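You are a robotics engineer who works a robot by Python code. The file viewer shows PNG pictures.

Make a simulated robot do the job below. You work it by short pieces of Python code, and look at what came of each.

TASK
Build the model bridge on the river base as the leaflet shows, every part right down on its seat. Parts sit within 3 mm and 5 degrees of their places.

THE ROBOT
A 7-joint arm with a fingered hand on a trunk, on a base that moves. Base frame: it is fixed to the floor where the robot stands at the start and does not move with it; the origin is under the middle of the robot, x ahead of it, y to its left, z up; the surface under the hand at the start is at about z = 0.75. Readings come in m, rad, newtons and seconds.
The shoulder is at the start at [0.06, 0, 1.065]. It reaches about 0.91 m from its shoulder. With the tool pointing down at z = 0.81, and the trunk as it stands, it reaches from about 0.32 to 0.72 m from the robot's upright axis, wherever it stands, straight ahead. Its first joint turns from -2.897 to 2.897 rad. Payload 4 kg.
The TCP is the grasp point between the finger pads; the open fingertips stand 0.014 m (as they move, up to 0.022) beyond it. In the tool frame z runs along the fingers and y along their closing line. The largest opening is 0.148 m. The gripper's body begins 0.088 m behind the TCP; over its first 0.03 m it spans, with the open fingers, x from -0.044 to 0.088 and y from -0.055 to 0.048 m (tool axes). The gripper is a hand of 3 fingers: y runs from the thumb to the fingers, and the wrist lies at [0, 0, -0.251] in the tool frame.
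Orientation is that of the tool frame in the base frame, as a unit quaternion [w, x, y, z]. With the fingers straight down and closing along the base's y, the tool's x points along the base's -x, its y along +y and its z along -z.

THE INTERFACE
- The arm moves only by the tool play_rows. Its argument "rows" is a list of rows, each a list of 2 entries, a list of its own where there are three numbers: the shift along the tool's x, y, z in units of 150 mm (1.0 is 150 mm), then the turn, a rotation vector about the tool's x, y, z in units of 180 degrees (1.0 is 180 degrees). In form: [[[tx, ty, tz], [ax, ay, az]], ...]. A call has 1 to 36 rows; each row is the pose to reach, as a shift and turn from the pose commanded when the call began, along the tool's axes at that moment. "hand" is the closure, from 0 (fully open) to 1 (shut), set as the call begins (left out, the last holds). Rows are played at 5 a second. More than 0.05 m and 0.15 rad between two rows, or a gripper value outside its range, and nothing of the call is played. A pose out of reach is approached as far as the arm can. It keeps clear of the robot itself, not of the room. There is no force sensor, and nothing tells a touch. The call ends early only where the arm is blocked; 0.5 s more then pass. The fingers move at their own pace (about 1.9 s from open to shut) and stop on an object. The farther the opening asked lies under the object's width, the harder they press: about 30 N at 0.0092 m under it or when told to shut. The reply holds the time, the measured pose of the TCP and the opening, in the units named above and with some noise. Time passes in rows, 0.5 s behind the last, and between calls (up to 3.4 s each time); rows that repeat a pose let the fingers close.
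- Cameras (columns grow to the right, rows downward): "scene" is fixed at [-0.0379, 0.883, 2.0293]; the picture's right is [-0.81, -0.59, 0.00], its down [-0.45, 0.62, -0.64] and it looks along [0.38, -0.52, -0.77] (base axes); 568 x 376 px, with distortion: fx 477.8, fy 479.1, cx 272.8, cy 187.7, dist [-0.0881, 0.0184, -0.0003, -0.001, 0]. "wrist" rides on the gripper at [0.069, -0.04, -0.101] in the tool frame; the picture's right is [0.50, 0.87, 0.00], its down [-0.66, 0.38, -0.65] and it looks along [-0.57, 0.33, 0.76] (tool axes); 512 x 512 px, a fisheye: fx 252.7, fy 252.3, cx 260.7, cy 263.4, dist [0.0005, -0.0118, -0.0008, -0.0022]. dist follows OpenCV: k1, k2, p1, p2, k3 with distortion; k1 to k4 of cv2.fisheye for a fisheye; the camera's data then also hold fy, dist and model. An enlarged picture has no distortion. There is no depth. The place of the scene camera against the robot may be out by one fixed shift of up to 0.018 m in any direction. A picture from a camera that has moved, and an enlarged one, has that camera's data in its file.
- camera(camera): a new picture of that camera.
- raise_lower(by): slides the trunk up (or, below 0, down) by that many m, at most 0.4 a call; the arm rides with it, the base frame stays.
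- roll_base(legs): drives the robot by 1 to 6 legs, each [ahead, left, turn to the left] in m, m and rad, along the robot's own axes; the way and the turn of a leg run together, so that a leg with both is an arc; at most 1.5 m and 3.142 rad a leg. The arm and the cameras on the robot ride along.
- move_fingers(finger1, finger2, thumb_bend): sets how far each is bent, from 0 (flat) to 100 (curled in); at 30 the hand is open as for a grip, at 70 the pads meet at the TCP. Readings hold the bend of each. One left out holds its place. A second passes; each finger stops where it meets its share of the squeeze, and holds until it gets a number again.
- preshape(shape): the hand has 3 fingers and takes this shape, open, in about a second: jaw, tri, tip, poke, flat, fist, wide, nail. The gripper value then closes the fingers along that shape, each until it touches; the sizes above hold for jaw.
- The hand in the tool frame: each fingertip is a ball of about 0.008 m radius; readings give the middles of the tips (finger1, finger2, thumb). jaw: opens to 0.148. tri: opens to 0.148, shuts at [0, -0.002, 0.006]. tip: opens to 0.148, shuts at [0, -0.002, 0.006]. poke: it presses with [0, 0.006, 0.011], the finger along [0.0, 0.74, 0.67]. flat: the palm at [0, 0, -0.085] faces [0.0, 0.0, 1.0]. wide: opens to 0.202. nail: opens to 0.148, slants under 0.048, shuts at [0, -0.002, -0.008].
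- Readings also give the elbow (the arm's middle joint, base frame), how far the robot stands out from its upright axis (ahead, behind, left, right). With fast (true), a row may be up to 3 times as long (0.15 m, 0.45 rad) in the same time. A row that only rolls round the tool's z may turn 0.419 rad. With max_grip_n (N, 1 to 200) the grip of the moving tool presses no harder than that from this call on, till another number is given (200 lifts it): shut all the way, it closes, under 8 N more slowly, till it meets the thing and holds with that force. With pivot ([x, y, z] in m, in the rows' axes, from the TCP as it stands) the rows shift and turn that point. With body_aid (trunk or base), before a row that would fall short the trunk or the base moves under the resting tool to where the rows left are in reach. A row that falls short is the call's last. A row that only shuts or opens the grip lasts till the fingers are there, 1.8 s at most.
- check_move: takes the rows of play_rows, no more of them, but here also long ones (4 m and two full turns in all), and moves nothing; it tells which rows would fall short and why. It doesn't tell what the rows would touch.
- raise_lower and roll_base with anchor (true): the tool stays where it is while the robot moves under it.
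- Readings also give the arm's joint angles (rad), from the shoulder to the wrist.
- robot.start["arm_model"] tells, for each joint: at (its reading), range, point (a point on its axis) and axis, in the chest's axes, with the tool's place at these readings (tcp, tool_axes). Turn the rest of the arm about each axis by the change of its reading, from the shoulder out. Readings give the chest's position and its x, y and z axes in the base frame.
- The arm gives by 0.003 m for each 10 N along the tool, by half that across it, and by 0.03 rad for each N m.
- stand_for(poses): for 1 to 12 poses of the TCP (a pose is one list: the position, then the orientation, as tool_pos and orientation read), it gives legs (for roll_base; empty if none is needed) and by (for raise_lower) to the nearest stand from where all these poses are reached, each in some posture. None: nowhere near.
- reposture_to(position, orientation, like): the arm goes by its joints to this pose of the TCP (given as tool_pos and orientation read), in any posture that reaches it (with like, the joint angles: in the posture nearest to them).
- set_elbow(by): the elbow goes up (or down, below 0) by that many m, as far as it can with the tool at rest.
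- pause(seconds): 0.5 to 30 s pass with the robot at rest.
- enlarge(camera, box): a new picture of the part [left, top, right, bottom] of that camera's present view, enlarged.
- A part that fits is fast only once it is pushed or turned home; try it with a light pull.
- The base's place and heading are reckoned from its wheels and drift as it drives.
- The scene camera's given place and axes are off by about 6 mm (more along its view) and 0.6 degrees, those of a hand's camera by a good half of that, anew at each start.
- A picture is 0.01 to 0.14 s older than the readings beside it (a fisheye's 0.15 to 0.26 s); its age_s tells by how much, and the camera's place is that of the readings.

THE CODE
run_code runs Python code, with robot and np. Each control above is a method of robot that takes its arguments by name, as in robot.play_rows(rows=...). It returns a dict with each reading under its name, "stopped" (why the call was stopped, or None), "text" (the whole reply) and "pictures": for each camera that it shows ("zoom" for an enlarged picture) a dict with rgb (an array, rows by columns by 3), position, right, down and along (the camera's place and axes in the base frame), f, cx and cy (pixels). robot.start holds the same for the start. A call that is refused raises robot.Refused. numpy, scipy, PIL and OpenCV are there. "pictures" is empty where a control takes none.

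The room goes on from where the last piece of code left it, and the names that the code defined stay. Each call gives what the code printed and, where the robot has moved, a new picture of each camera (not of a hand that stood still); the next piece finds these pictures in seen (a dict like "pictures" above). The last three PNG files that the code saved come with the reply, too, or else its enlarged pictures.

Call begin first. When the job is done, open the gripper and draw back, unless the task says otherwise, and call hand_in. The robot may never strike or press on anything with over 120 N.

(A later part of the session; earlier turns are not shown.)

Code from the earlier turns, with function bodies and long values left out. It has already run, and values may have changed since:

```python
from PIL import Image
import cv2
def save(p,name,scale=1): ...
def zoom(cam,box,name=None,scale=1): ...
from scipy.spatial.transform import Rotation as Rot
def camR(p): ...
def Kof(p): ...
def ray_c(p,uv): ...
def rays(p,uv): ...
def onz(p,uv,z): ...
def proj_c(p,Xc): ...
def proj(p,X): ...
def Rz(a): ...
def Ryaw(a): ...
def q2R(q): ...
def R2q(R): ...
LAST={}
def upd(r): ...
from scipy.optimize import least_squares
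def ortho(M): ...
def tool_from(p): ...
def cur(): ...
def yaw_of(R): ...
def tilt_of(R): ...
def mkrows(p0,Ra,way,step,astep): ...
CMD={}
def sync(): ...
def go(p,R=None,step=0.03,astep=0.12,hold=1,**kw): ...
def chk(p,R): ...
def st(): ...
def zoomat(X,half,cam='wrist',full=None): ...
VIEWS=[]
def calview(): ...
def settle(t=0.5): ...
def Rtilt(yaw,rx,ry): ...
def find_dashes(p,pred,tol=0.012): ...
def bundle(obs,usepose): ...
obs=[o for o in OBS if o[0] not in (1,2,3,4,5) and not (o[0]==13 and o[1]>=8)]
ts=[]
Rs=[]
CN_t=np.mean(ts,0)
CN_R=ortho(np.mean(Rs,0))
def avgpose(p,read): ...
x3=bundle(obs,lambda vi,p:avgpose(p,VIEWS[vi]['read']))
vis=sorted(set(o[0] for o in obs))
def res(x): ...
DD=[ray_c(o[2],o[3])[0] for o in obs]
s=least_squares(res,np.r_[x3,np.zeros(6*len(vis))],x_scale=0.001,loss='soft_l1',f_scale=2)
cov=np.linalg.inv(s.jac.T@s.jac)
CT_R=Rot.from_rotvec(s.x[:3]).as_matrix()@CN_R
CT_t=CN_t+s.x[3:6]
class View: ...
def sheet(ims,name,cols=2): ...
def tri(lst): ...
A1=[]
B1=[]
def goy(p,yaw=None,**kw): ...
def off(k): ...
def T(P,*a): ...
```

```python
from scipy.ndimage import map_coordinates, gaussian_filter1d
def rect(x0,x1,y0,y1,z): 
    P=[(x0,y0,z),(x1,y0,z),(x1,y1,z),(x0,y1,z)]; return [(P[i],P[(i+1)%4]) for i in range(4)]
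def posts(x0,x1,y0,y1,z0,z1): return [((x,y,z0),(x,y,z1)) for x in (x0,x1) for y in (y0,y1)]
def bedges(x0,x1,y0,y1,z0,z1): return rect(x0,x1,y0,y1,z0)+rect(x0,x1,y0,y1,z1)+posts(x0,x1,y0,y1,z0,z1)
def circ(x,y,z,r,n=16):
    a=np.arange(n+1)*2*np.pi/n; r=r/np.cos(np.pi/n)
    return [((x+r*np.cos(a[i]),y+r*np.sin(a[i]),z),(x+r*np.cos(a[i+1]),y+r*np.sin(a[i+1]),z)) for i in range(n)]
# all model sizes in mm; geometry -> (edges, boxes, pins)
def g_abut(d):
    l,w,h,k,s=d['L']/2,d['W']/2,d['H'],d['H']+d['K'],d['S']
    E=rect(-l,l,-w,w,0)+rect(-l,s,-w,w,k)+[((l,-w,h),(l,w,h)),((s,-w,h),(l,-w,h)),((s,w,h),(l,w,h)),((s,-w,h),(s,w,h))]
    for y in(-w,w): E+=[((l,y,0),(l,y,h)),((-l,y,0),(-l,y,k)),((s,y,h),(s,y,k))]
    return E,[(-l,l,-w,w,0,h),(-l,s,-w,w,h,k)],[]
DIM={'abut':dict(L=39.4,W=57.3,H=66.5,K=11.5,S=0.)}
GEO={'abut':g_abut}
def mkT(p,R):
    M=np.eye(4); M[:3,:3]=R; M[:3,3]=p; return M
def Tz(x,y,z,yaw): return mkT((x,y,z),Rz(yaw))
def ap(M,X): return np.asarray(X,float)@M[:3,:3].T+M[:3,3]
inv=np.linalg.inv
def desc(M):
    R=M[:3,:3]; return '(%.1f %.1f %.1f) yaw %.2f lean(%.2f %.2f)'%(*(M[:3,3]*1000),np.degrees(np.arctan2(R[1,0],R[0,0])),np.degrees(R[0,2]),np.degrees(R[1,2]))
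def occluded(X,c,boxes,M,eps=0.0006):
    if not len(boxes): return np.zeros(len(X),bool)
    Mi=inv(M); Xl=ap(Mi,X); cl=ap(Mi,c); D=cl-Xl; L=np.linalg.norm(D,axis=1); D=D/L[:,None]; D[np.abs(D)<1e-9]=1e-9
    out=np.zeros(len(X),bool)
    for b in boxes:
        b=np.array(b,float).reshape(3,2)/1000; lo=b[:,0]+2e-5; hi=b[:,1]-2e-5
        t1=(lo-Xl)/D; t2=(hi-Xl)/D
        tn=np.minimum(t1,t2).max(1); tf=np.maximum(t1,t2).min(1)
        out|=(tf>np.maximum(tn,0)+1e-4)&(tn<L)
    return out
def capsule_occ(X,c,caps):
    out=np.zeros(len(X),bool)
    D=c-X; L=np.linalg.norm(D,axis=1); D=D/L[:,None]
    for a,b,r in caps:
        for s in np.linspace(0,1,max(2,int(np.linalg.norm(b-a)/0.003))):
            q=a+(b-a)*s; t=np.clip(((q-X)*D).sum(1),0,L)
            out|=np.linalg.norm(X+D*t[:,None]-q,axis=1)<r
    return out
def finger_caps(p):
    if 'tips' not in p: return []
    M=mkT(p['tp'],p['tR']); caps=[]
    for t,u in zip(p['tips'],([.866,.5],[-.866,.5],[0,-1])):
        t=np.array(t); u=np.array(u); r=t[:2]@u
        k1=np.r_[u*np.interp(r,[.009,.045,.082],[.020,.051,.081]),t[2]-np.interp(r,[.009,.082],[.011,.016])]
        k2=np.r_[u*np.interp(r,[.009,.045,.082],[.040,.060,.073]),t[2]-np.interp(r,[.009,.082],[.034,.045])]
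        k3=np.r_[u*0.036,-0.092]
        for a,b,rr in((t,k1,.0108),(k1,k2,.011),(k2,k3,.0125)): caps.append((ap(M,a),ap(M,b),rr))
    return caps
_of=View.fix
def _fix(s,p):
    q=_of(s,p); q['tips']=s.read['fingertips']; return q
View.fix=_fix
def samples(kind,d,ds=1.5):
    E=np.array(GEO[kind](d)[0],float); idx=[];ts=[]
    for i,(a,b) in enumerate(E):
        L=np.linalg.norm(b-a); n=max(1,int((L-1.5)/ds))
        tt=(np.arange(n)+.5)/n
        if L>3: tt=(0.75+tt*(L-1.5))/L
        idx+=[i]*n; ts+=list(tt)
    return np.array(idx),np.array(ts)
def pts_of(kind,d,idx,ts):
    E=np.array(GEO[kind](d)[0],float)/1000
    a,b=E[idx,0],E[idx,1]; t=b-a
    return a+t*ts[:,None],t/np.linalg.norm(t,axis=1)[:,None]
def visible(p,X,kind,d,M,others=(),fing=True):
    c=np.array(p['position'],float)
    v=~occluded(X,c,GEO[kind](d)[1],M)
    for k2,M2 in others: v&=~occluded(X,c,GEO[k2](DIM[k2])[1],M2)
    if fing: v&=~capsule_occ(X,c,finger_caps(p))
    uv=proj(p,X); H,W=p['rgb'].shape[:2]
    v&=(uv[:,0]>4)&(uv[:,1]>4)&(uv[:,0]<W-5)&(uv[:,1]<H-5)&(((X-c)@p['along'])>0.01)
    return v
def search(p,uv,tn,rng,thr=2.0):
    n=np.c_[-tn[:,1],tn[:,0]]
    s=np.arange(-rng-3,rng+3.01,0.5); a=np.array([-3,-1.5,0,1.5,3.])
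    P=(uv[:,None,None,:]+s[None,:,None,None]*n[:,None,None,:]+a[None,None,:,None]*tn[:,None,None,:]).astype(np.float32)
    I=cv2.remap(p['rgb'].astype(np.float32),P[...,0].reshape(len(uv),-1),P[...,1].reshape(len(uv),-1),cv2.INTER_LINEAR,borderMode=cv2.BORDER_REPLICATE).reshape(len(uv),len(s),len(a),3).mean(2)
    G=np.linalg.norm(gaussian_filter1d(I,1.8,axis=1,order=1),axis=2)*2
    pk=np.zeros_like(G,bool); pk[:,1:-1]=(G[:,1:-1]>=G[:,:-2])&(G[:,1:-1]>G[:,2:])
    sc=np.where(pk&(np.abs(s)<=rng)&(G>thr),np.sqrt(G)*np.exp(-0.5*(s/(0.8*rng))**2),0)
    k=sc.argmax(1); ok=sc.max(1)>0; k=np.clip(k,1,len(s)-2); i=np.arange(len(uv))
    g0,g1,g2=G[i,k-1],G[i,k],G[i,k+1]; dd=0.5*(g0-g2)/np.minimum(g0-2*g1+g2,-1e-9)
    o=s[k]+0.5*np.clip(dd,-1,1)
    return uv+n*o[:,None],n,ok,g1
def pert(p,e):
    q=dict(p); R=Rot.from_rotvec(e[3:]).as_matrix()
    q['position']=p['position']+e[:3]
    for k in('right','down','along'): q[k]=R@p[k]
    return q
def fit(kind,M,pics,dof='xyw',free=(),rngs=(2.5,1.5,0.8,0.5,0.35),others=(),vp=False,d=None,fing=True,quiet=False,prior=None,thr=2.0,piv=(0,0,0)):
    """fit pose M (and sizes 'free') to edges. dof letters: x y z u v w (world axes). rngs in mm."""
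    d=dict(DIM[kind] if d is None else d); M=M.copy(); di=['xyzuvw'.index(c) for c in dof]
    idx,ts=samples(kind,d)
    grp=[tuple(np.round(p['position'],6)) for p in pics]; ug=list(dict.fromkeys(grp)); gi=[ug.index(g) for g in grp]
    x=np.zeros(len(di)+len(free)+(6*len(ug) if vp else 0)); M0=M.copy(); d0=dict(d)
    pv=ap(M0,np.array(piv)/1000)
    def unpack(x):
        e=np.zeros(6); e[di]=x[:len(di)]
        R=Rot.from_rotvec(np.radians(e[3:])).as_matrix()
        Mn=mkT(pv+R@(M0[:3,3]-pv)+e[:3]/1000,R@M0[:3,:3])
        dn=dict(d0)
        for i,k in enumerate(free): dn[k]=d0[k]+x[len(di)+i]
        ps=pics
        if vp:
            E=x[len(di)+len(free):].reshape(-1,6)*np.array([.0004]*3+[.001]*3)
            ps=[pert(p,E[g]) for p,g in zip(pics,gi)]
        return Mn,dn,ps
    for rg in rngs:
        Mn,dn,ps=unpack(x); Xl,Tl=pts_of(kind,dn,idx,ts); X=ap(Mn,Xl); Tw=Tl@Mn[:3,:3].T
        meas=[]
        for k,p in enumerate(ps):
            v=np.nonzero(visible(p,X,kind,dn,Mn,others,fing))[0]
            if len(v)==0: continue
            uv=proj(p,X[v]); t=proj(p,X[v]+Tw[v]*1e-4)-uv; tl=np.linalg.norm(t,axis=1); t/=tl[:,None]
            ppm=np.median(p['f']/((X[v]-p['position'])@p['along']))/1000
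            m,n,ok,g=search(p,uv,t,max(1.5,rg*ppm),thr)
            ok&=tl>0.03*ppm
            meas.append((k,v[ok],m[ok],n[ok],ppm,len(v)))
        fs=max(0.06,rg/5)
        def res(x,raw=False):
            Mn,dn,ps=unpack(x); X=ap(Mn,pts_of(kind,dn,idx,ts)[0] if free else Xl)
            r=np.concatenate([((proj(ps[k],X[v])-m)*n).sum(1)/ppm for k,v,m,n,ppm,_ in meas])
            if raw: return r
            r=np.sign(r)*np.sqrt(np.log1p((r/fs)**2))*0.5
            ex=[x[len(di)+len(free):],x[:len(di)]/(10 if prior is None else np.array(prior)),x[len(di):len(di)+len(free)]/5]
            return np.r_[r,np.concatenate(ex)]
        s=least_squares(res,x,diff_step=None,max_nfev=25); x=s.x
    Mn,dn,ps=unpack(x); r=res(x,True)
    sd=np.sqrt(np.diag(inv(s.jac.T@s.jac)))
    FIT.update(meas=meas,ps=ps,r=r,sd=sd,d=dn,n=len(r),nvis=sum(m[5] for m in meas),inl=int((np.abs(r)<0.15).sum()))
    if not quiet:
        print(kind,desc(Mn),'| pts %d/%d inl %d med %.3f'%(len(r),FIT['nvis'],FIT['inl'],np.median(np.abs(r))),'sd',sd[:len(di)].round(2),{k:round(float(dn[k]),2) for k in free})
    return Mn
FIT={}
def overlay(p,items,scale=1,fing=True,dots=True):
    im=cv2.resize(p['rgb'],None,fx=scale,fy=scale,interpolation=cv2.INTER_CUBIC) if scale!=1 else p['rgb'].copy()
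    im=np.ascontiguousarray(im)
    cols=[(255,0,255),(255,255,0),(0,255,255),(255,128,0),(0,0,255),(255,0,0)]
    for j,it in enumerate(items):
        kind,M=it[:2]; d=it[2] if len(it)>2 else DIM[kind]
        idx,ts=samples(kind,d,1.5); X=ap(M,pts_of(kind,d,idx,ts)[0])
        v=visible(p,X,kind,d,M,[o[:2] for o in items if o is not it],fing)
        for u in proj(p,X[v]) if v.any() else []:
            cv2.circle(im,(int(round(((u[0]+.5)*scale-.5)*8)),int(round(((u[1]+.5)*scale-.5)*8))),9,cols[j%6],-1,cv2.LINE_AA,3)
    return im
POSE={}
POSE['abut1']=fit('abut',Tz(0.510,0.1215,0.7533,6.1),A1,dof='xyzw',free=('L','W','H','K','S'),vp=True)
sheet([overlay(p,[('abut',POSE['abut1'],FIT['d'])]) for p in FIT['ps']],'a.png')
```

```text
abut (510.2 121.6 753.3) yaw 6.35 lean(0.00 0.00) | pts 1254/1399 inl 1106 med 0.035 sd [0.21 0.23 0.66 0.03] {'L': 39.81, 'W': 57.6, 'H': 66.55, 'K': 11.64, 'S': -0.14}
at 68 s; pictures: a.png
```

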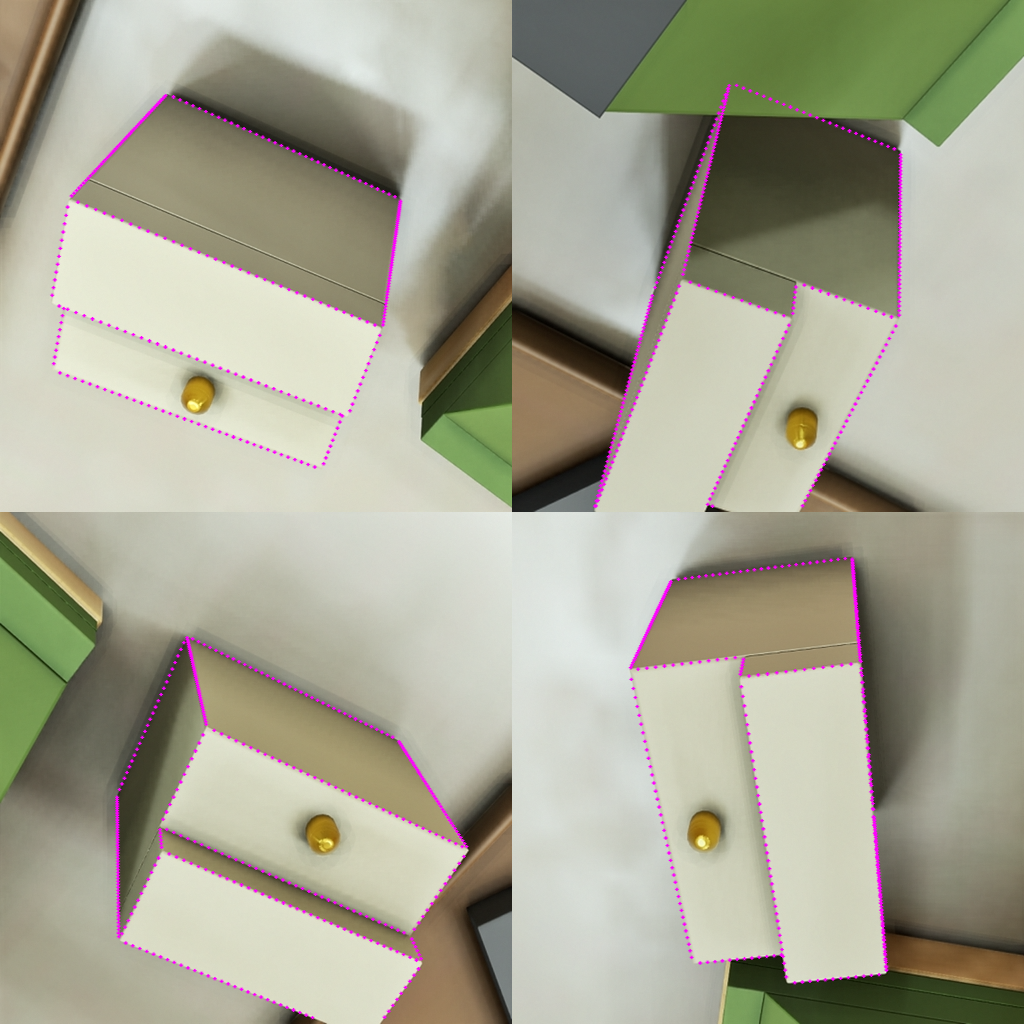

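```python
def fixold(v,p):
    q=dict(p); tp,tR=avgpose(v['full'],v['read']); Rc=tR@CT_R
    q['position']=tp+tR@CT_t; q['right'],q['down'],q['along']=Rc.T; q['tp'],q['tR']=tp,tR; q['tips']=v['read']['fingertips']; return q
def g_deckS(d):
    l,w,h=d['L']/2,d['W']/2,d['H']
    E=bedges(-l,l,-w,w,0,h)+circ(-d['P'],0,h,d['R'])+circ(d['P'],0,h,d['R'])
    for i in(-1,0,1): E+=rect(i*d['D']-8,i*d['D']+8,-1,1,h)
    return E,[(-l,l,-w,w,0,h)],[]
def g_deckL(d):
    l,w,h=d['L']/2,d['W']/2,d['H']
    E=bedges(-l,l,-w,w,0,h)+circ(-d['P'],0,h,d['R'])+circ(d['P'],0,h,d['R'])
    for i in(-2,-1,0,1,2): E+=rect(i*d['D']-8,i*d['D']+8,-1,1,h)
    for a in(-1,1):
        for b in(-1,1): E+=rect(a*d['QX']-d['A']/2,a*d['QX']+d['A']/2,b*d['QY']-d['B']/2,b*d['QY']+d['B']/2,h)
    return E,[(-l,l,-w,w,0,h)],[]
GEO['deckS']=g_deckS; GEO['deckL']=g_deckL
pl=[fixold(VIEWS[i],VIEWS[i]['z'][0]) for i in (0,7,10,16)]
ps1=[fixold(VIEWS[i],VIEWS[i]['z'][1]) for i in (0,7,10,16)]
def topview(p,c,z,yaw,sx,sy,s=0.2):
    gx,gy=np.meshgrid(np.arange(-sx,sx,s),np.arange(sy,-sy,-s))
    X=ap(Tz(c[0],c[1],z,yaw),np.c_[gx.ravel(),gy.ravel(),np.zeros(gx.size)]/1000)
    uv=proj(p,X).astype(np.float32)
    im=cv2.remap(p['rgb'],uv[:,0].reshape(gx.shape),uv[:,1].reshape(gx.shape),cv2.INTER_CUBIC)
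    for x in np.arange(-(sx//10)*10,sx,10):
        u=int((x+sx)/s); cv2.line(im,(u,0),(u,8),(255,0,255),1); cv2.putText(im,'%d'%x,(u-8,20),0,0.35,(255,0,255),1)
    for y in np.arange(-(sy//10)*10,sy,10):
        u=int((sy-y)/s); cv2.line(im,(0,u),(8,u),(255,0,255),1); cv2.putText(im,'%d'%y,(10,u+4),0,0.35,(255,0,255),1)
    return im
sheet([topview(pl[3],(0.3905,-0.055),0.7669,85.68,120,40),topview(ps1[3],(0.5422,-0.0025),0.7669,-30.4,120,40)],'a.png',1)
C1=[];C2=[];S2=[];AR2=[];P2=[]
for p,y in [((0.43,-0.33,0.89),-90),((0.42,-0.33,0.89),-160),((0.50,-0.33,0.90),-50)]:
    goy(p,y); settle(); st(); v=View()
    C1.append(v.zoom((0.425,-0.37,0.765),rad=0.05)); C2.append(v.zoom((0.335,-0.385,0.765),rad=0.05)); S2.append(v.zoom((0.403,-0.275,0.765),rad=0.07))
sheet(C1+C2,'b.png',3)
```

```text
tool [ 0.4303 -0.3286  0.8916] yaw -89.95 tilt 0.02 err mm [0.26 1.39 1.59] rot [ 0.01 -0.02  0.05] read [0.4301, -0.3301, 0.8923] q [0.295, 0.702, -0.611, 1.656, 0.475, 0.937, -1.084] w 0.1266 [30.0, 30.0, 30.0]
tool [ 0.4191 -0.3291  0.8894] yaw -160.13 tilt 0.04 err mm [-0.93  0.88 -0.58] rot [ 0.    0.04 -0.13] read [0.4207, -0.3302, 0.8877] q [0.14, 0.787, -0.869, 1.689, 0.696, 1.005, -0.035] w 0.1266 [30.0, 30.0, 30.0]
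tool [ 0.5005 -0.3298  0.9005] yaw -49.83 tilt 0.25 err mm [0.51 0.18 0.48] rot [-0.23  0.09  0.17] read [0.5009, -0.3299, 0.9003] q [0.377, 0.792, -0.428, 1.375, 0.344, 1.045, -1.564] w 0.1266 [30.0, 30.0, 30.0]
at 80 s; pictures: scene, wrist, a.png, b.png
```

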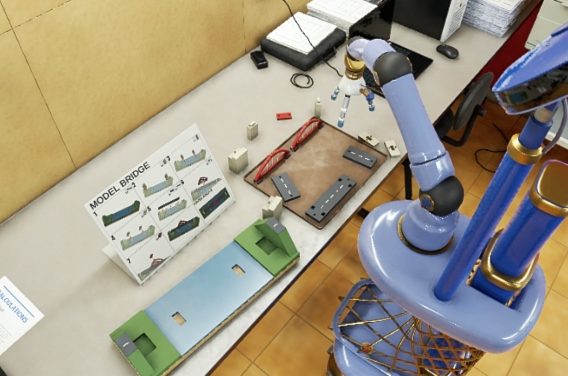

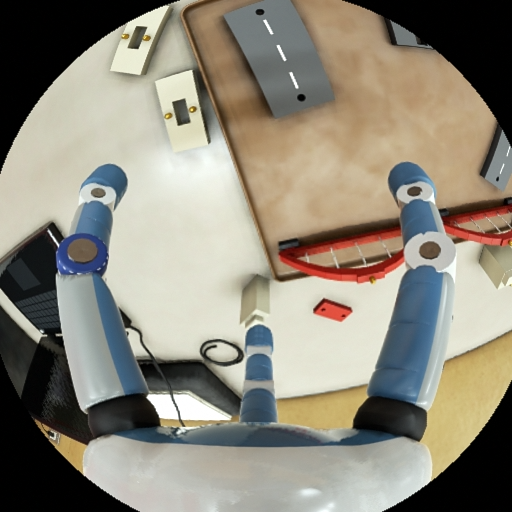

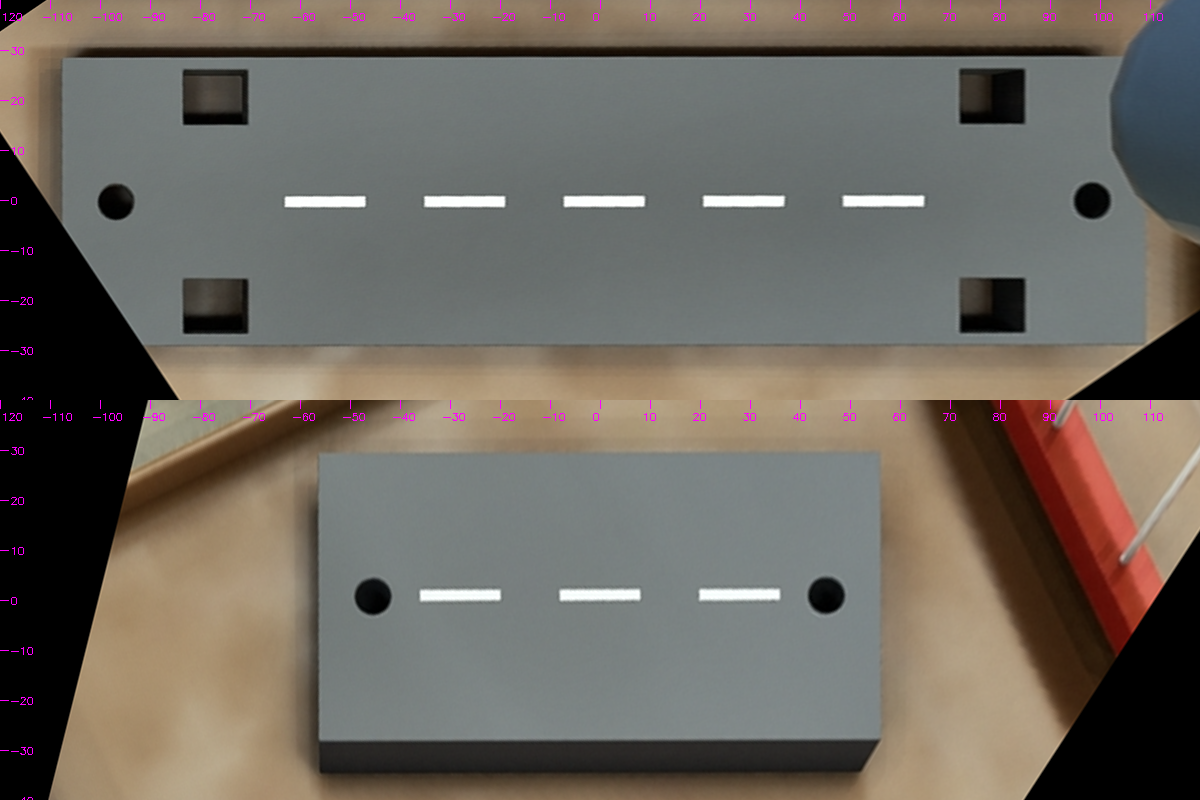

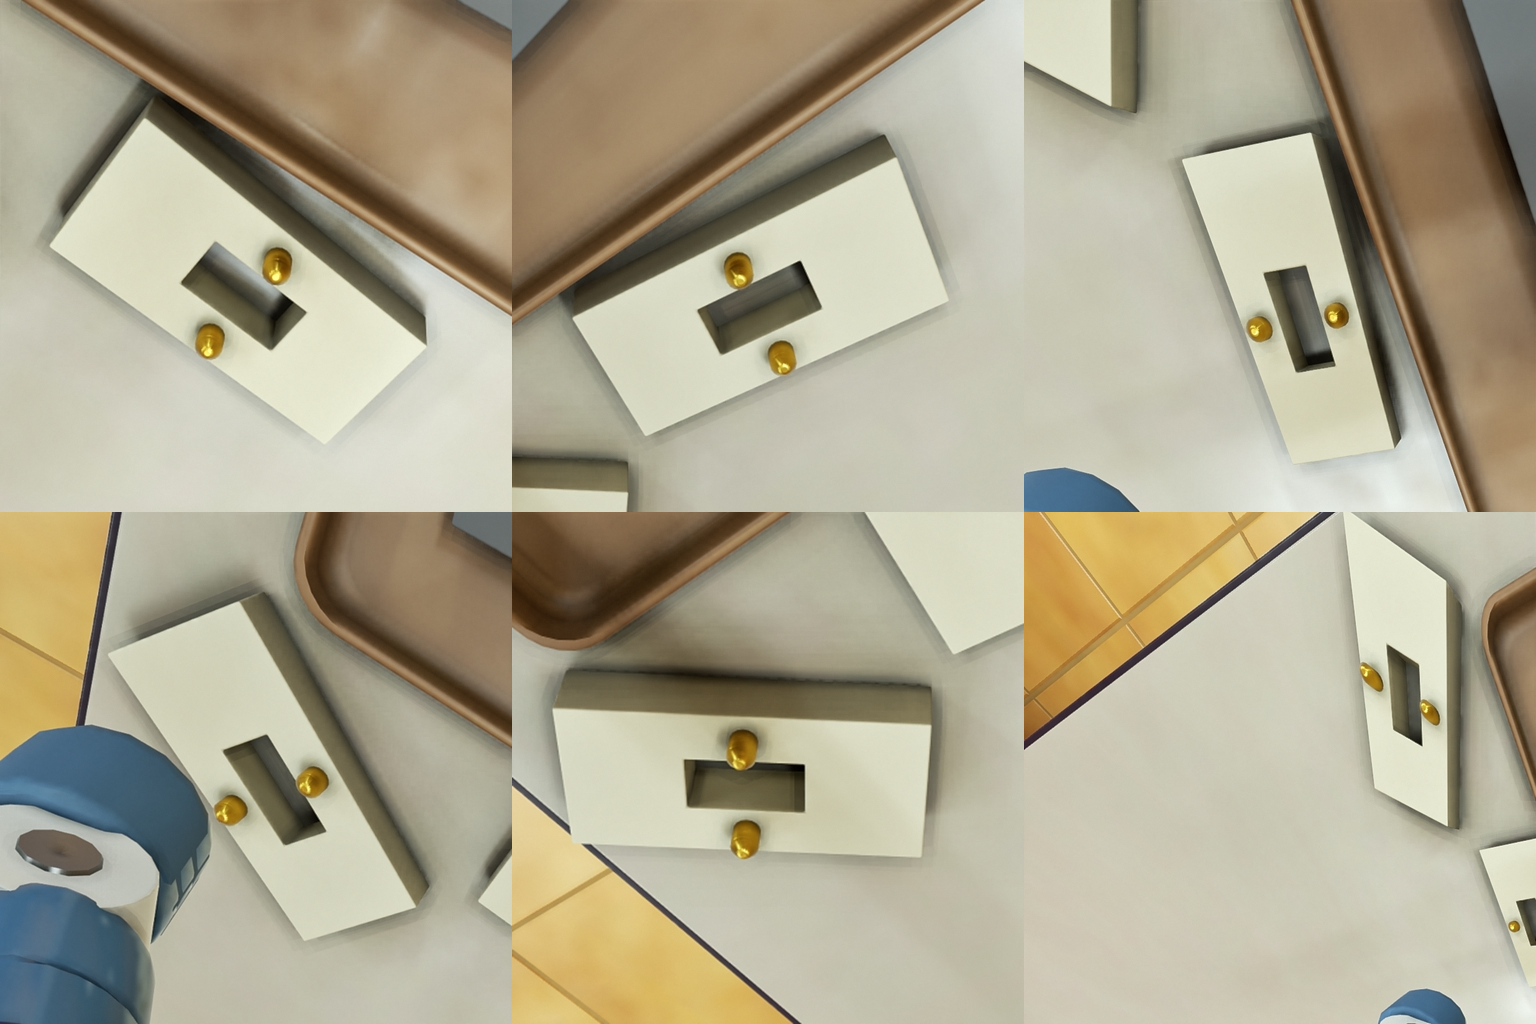

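```python
DIM['abut']=dict(L=40.,W=58.,H=66.9,K=11.8,S=0.)
DIM['deckS']=dict(L=112.3,W=57.7,H=12.,P=45.3,R=3.65,D=27.9)
DIM['deckL']=dict(L=216.5,W=57.7,H=12.,P=97.6,R=3.65,D=27.9,QX=77.7,QY=20.9,A=13.2,B=11.)
POSE['deckL']=fit('deckL',Tz(0.3905,-0.055,0.7549,85.68),pl,dof='xyzw',free=tuple(DIM['deckL']),vp=True); dL=FIT['d']; im1=overlay(FIT['ps'][3],[('deckL',POSE['deckL'],dL)])
POSE['deckS1']=fit('deckS',Tz(0.5422,-0.0025,0.7549,-30.4),ps1,dof='xyzw',free=tuple(DIM['deckS']),vp=True); dS=FIT['d']; im2=overlay(FIT['ps'][3],[('deckS',POSE['deckS1'],dS)])
POSE['deckS2']=fit('deckS',Tz(0.403,-0.2746,0.7549,3.2),S2,dof='xyzw',free=tuple(DIM['deckS']),vp=True)
def off3(k): return np.array([(k%3)*512,(k//3)*512])
CC=C1+C2
def T3(P,*a): return tri([(P[k],np.array(uv)-off3(k)) for k,uv in a])
c=[T3(CC,(0,(147,118)),(1,(573,317)),(2,(1311,133))),T3(CC,(0,(427,346)),(1,(896,157)),(2,(1395,447))),T3(CC,(0,(325,444)),(1,(948,301)),(2,(1293,463))),T3(CC,(0,(50,246)),(1,(646,436)),(2,(1182,158)))]
h=[T3(CC,(0,(216,241)),(1,(698,309)),(2,(1306,266))),T3(CC,(0,(306,312)),(1,(801,261)),(2,(1335,366))),T3(CC,(0,(273,350)),(1,(822,307)),(2,(1296,373))),T3(CC,(0,(181,281)),(1,(721,354)),(2,(1264,273)))]
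c2=[T3(CC,(3,(243,600)),(4,(553,709))),T3(CC,(3,(417,907)),(4,(930,724))),T3(CC,(3,(305,940)),(4,(920,857))),T3(CC,(3,(108,655)),(4,(573,843)))]
for q in (c,h,c2):
    X=np.array([a[0] for a in q]); print(X.mean(0),np.linalg.norm(X-np.roll(X,-1,0),axis=1)*1000,np.degrees(np.arctan2(*(X[1]-X[0])[1::-1])),[a[1] for a in q])
sheet([im1,im2],'a.png')
```

```text
deckL (390.2 -55.0 754.7) yaw 85.73 lean(0.00 0.00) | pts 2199/2200 inl 1803 med 0.035 sd [0.24 0.25 0.59 0.03] {'L': 216.35, 'W': 57.68, 'H': 12.11, 'P': 97.5, 'R': 3.51, 'D': 27.88, 'QX': 77.58, 'QY': 20.87, 'A': 13.1, 'B': 11.01}
deckS (541.9 -2.2 754.7) yaw -30.30 lean(0.00 0.00) | pts 1683/1729 inl 1334 med 0.032 sd [0.33 0.29 0.62 0.03] {'L': 112.19, 'W': 57.55, 'H': 11.87, 'P': 45.26, 'R': 3.52, 'D': 27.91}
deckS (403.8 -275.8 769.0) yaw 3.15 lean(0.00 0.00) | pts 1148/1193 inl 1032 med 0.031 sd [0.28 0.26 0.9  0.03] {'L': 110.98, 'W': 56.77, 'H': 0.08, 'P': 44.78, 'R': 3.48, 'D': 27.59}
[ 0.422  -0.3757  0.7671] [74.1247 35.091  74.1901 35.2517] -11.670255052413046 [[1.7, 0.5, 1.8], [0.9, 0.8, 0.9], [0.9, 1.3, 1.0], [1.0, 0.6, 1.7]]
[ 0.4222 -0.3761  0.7664] [24.233  12.1598 24.5789 12.4549] -12.095463867712231 [[0.6, 0.9, 0.8], [0.6, 1.0, 0.8], [1.7, 2.0, 2.0], [0.9, 0.8, 0.9]]
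[ 0.3287 -0.3825  0.7669] [74.3935 35.4984 74.307  36.5804] -43.383824926194364 [[2.2, 2.4], [0.7, 0.9], [0.2, 0.2], [0.1, 0.1]]
at 80 s; pictures: a.png
```

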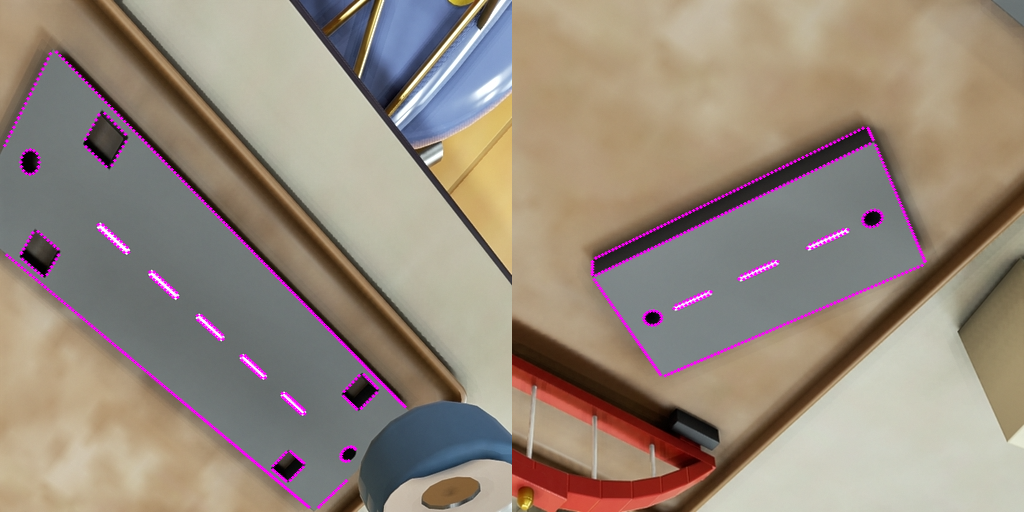

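```python
DIM['deckL']=dict(L=217.3,W=58.,H=12.,P=97.95,R=3.53,D=28.,QX=77.95,QY=21.,A=13.15,B=11.08)
DIM['deckS']=dict(L=112.7,W=58.,H=12.,P=45.45,R=3.53,D=28.)
POSE['deckS2']=fit('deckS',Tz(0.403,-0.2746,0.7549,3.2),S2,dof='xyzw',vp=True)
POSE['deckS1']=fit('deckS',POSE['deckS1'],ps1,dof='xyzw',vp=True)
POSE['deckL']=fit('deckL',POSE['deckL'],pl,dof='xyzw',vp=True)
POSE['abut1']=fit('abut',POSE['abut1'],A1,dof='xyzw',vp=True)
def g_cap(d):
    l,w,h=d['L']/2,d['W']/2,d['H']; a,b=d['A']/2,d['B']/2
    E=bedges(-l,l,-w,w,0,h)+rect(-a,a,-b,b,h)
    return E,[(-l,l,-w,w,0,h),(-14.3,-7.7,-3.3,3.3,h,h+9),(7.7,14.3,-3.3,3.3,h,h+9)],[]
GEO['cap']=g_cap; DIM['cap']=dict(L=35.3,W=74.3,H=14.,A=12.3,B=24.4)
POSE['cap1']=fit('cap',Tz(0.422,-0.3757,0.753,78.3),C1,dof='xyzw',free=tuple(DIM['cap']),vp=True,rngs=(1.5,0.8,0.5,0.35)); ims=[overlay(p,[('cap',POSE['cap1'],FIT['d'])]) for p in FIT['ps']]
POSE['cap2']=fit('cap',Tz(0.3287,-0.3825,0.753,46.6),C2[:2],dof='xyzw',free=tuple(DIM['cap']),vp=True,rngs=(1.5,0.8,0.5,0.35)); ims+=[overlay(p,[('cap',POSE['cap2'],FIT['d'])]) for p in FIT['ps']]
sheet(ims,'a.png',3)
AR2=[];P2=[];BR=[]
for p,y in [((0.56,-0.27,0.90),-30),((0.62,-0.30,0.92),-100),((0.62,-0.25,0.92),-180)]:
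    goy(p,y); settle(); st(); v=View()
    AR2.append(v.zoom((0.625,-0.25,0.78),rad=0.10)); P2.append(v.zoom((0.665,-0.39,0.785),rad=0.05)); BR.append(v.zoom((0.765,-0.295,0.76),rad=0.04))
sheet(AR2+P2+BR,'b.png',3)
```

```text
deckS (403.3 -275.8 752.8) yaw 3.16 lean(0.00 0.00) | pts 978/995 inl 651 med 0.065 sd [0.26 0.26 0.24 0.04] {}
deckS (542.6 -1.5 752.8) yaw -30.31 lean(0.00 0.00) | pts 1695/1741 inl 1296 med 0.046 sd [0.24 0.25 0.22 0.03] {}
deckL (389.9 -54.9 753.3) yaw 85.74 lean(0.00 0.00) | pts 2200/2201 inl 1839 med 0.039 sd [0.23 0.24 0.21 0.03] {}
abut (510.2 121.5 751.7) yaw 6.32 lean(0.00 0.00) | pts 1255/1399 inl 1051 med 0.048 sd [0.21 0.22 0.21 0.03] {}
cap (421.9 -376.2 752.9) yaw 78.01 lean(0.00 0.00) | pts 712/745 inl 665 med 0.015 sd [0.27 0.74 1.69 0.04] {'L': 35.5, 'W': 74.83, 'H': 13.42, 'A': 12.81, 'B': 24.53}
cap (328.4 -382.7 752.5) yaw 46.70 lean(0.00 0.00) | pts 490/494 inl 426 med 0.022 sd [0.87 0.98 1.87 0.05] {'L': 35.51, 'W': 74.82, 'H': 14.24, 'A': 12.8, 'B': 24.59}
tool [ 0.5598 -0.2701  0.8997] yaw -30.21 tilt 0.23 err mm [-0.21 -0.09 -0.27] rot [-0.23 -0.03 -0.21] read [0.5593, -0.2688, 0.9007] q [0.298, 0.826, -0.332, 1.283, 0.274, 1.075, -1.703] w 0.1266 [30.0, 30.0, 30.0]
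tool [ 0.6208 -0.2996  0.9203] yaw -99.89 tilt 0.34 err mm [0.82 0.42 0.32] rot [ 0.28 -0.2   0.11] read [0.6214, -0.3003, 0.9216] q [0.314, 1.107, -0.543, 0.712, 0.49, 1.41, -0.49] w 0.1266 [30.0, 30.0, 30.0]
tool [ 0.6195 -0.2498  0.9208] yaw -179.85 tilt 0.14 err mm [-0.45  0.22  0.81] rot [-0.08 -0.11  0.15] read [0.621, -0.25, 0.9212] q [0.099, 1.054, -0.768, 0.942, 0.668, 1.351, 0.855] w 0.1266 [30.0, 30.0, 30.0]
at 88 s; pictures: scene, wrist, a.png, b.png
```

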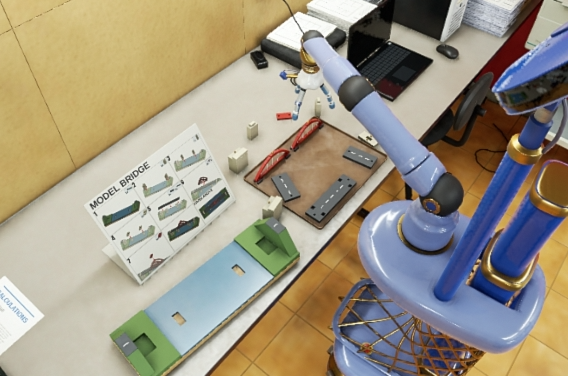

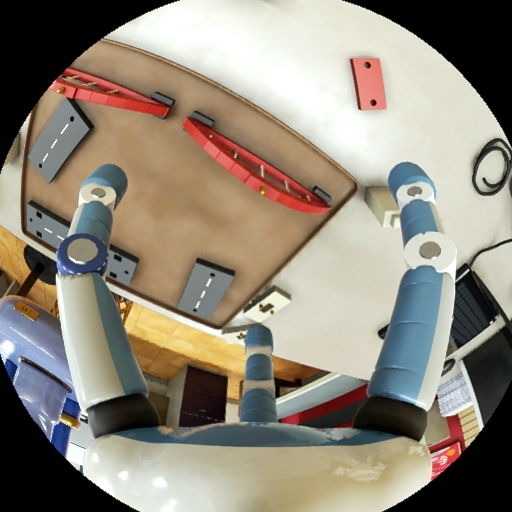

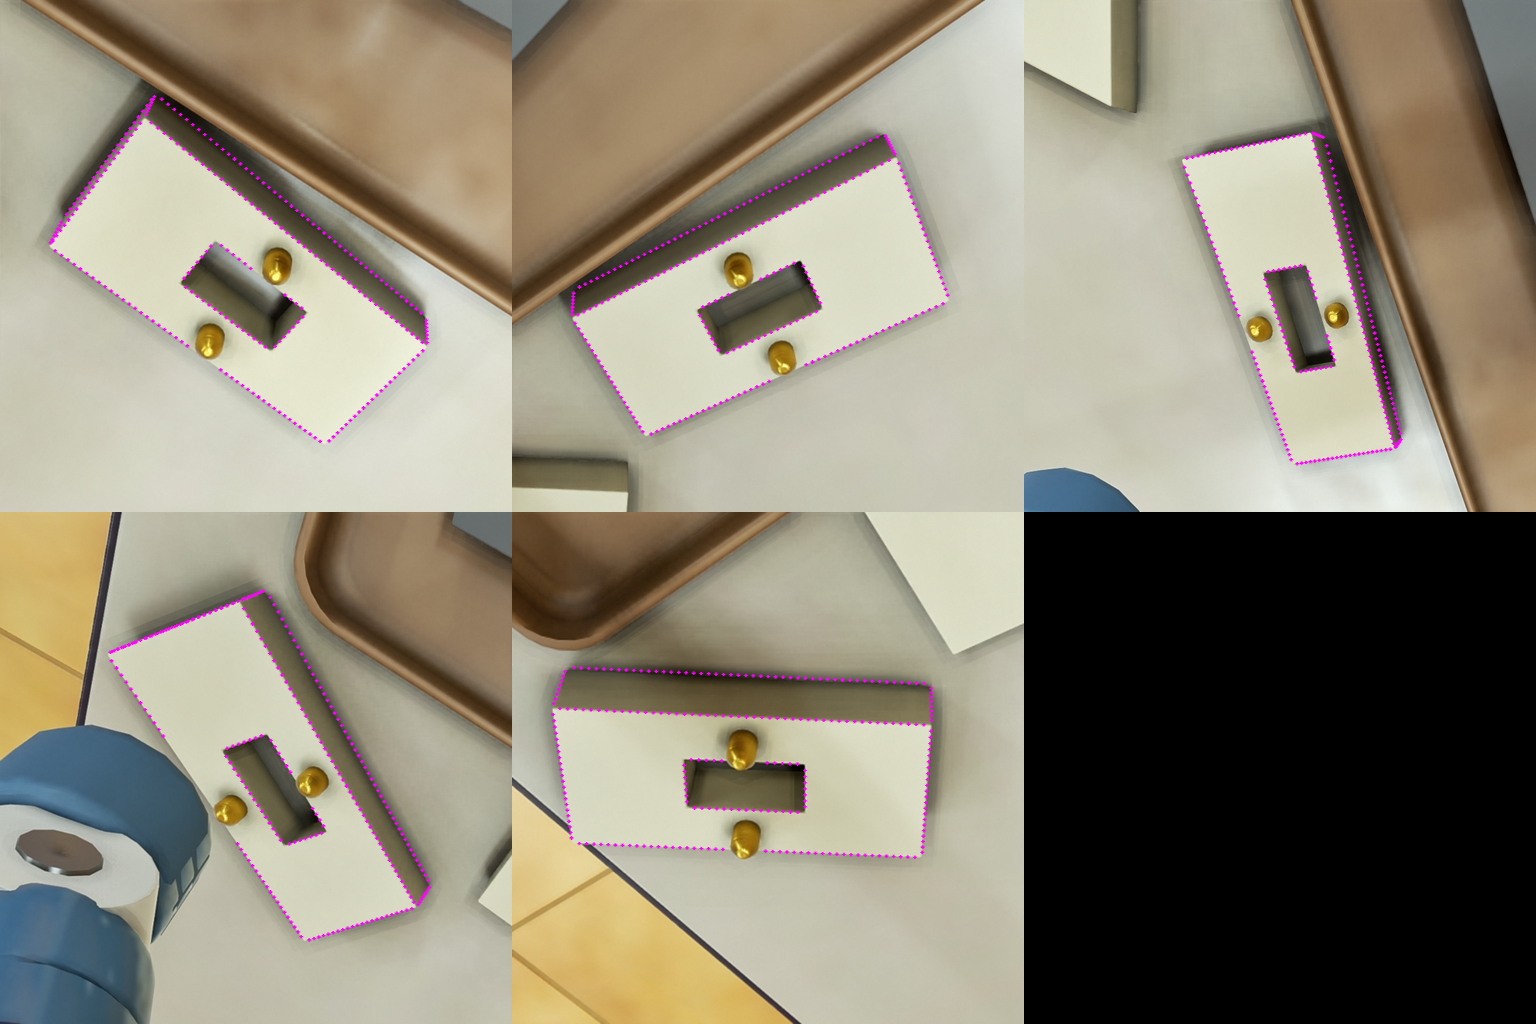

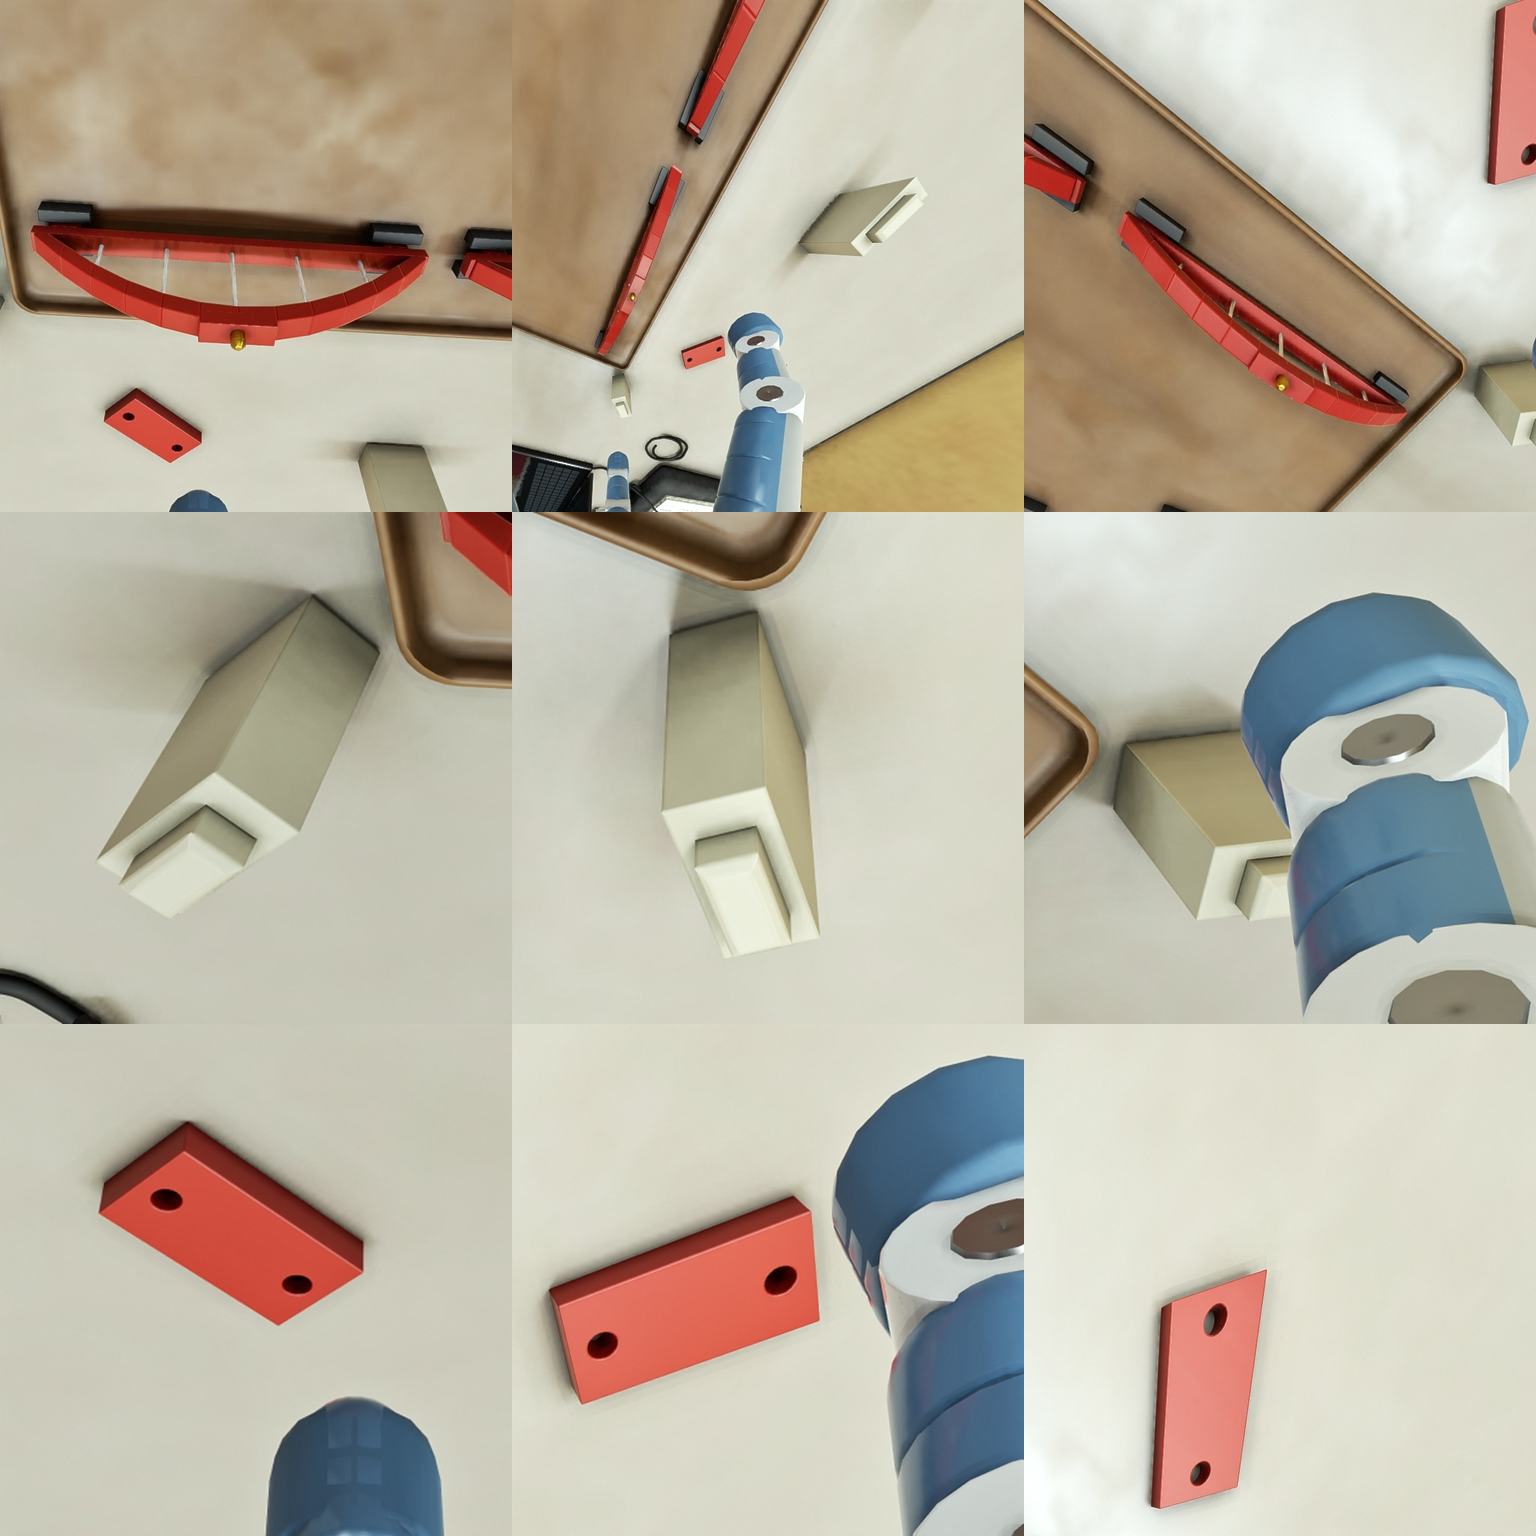

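```python
CC=AR2+P2+BR
pa=T3(CC,(3,(216,772)),(4,(662,812)))
pb=T3(CC,(3,(299,831)),(4,(765,787)),(5,(1199,919)))
pc=T3(CC,(3,(314,594)),(4,(670,634)))
pd=T3(CC,(3,(379,652)),(4,(756,611)),(5,(1114,808)))
print(pa,pb,pc,pd)
print('far',onz(CC[3],np.array((97,861))-off3(3),pa[0][2]),onz(CC[4],np.array((820,938))-off3(4),pa[0][2]))
print('tenon base',T3(CC,(3,(205,805)),(4,(695,840))),T3(CC,(3,(257,840)),(4,(757,826))))
print('tenon top',T3(CC,(3,(190,832)),(4,(696,867))),T3(CC,(3,(244,866)),(4,(760,853))))
h1=T3(CC,(6,(166,1199)),(7,(602,1345)),(8,(1200,1473)));h2=T3(CC,(6,(297,1284)),(7,(781,1280)),(8,(1215,1319)))
print(h1,h2,np.linalg.norm(h1[0]-h2[0]))
print(T3(CC,(6,(184,1150)),(7,(560,1303))),T3(CC,(6,(363,1272)),(7,(810,1212))),T3(CC,(6,(279,1325)),(7,(819,1321))),T3(CC,(6,(99,1213)),(7,(582,1404))))
print('arch pin',T3(CC,(0,(238,342)),(1,(633,297)),(2,(1283,383))))
AR3=[]
for p,y in [((0.54,-0.25,0.87),-30),((0.57,-0.08,0.90),-30)]:
    goy(p,y); settle(); st(); v=View(); yc=-0.25 if p[1]<-0.2 else -0.04
    AR3+=[v.zoom((0.62,yc-0.06,0.765),rad=0.03),v.zoom((0.62,yc,0.80),rad=0.03),v.zoom((0.625,yc+0.07,0.765),rad=0.03)]
sheet(AR3,'a.png',3)
zoom('scene',[250,140,295,185],'b.png',2)
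```

```text
(array([ 0.6428, -0.3871,  0.8111]), [0.6, 0.6]) (array([ 0.6486, -0.3678,  0.8272]), [20.8, 38.4, 25.0]) (array([ 0.6429, -0.3873,  0.7491]), [0.2, 0.2]) (array([ 0.6482, -0.3678,  0.7708]), [16.8, 33.9, 20.8])
far [[ 0.667  -0.4194  0.8111]] [[ 0.6828 -0.407   0.8111]]
tenon base (array([ 0.6508, -0.3914,  0.8116]), [2.1, 2.0]) (array([ 0.6605, -0.3842,  0.8116]), [1.4, 1.4])
tenon top (array([ 0.6512, -0.3917,  0.8189]), [2.2, 2.1]) (array([ 0.6612, -0.3847,  0.8183]), [1.0, 1.0])
(array([ 0.7409, -0.3148,  0.7595]), [2.8, 2.6, 1.4]) (array([ 0.7713, -0.2857,  0.7595]), [2.8, 3.0, 1.9]) 0.04205786717711569
(array([ 0.727 , -0.3098,  0.7571]), [2.9, 2.8]) (array([ 0.7682, -0.2701,  0.7583]), [1.3, 1.5]) (array([ 0.7887, -0.2914,  0.7582]), [0.9, 1.0]) (array([ 0.7471, -0.3314,  0.758 ]), [1.8, 1.7])
arch pin (array([ 0.6188, -0.2549,  0.8338]), [0.8, 0.7, 0.9])
tool [ 0.5406 -0.2498  0.8696] yaw -30.01 tilt 0.19 err mm [ 0.63  0.22 -0.42] rot [ 0.19  0.   -0.01] read [0.5415, -0.2479, 0.8709] q [0.297, 0.792, -0.283, 1.44, 0.25, 0.946, -1.695] w 0.1266 [30.0, 30.0, 30.0]
tool [ 0.5713 -0.0776  0.8965] yaw -29.96 tilt 0.24 err mm [ 1.3   2.45 -3.48] rot [ 0.22 -0.09  0.04] read [0.5716, -0.079, 0.895] q [-0.024, 0.682, -0.257, 1.546, 0.202, 0.941, -1.344] w 0.1266 [30.0, 30.0, 30.0]
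at 96 s; pictures: scene, wrist, a.png, b.png
```

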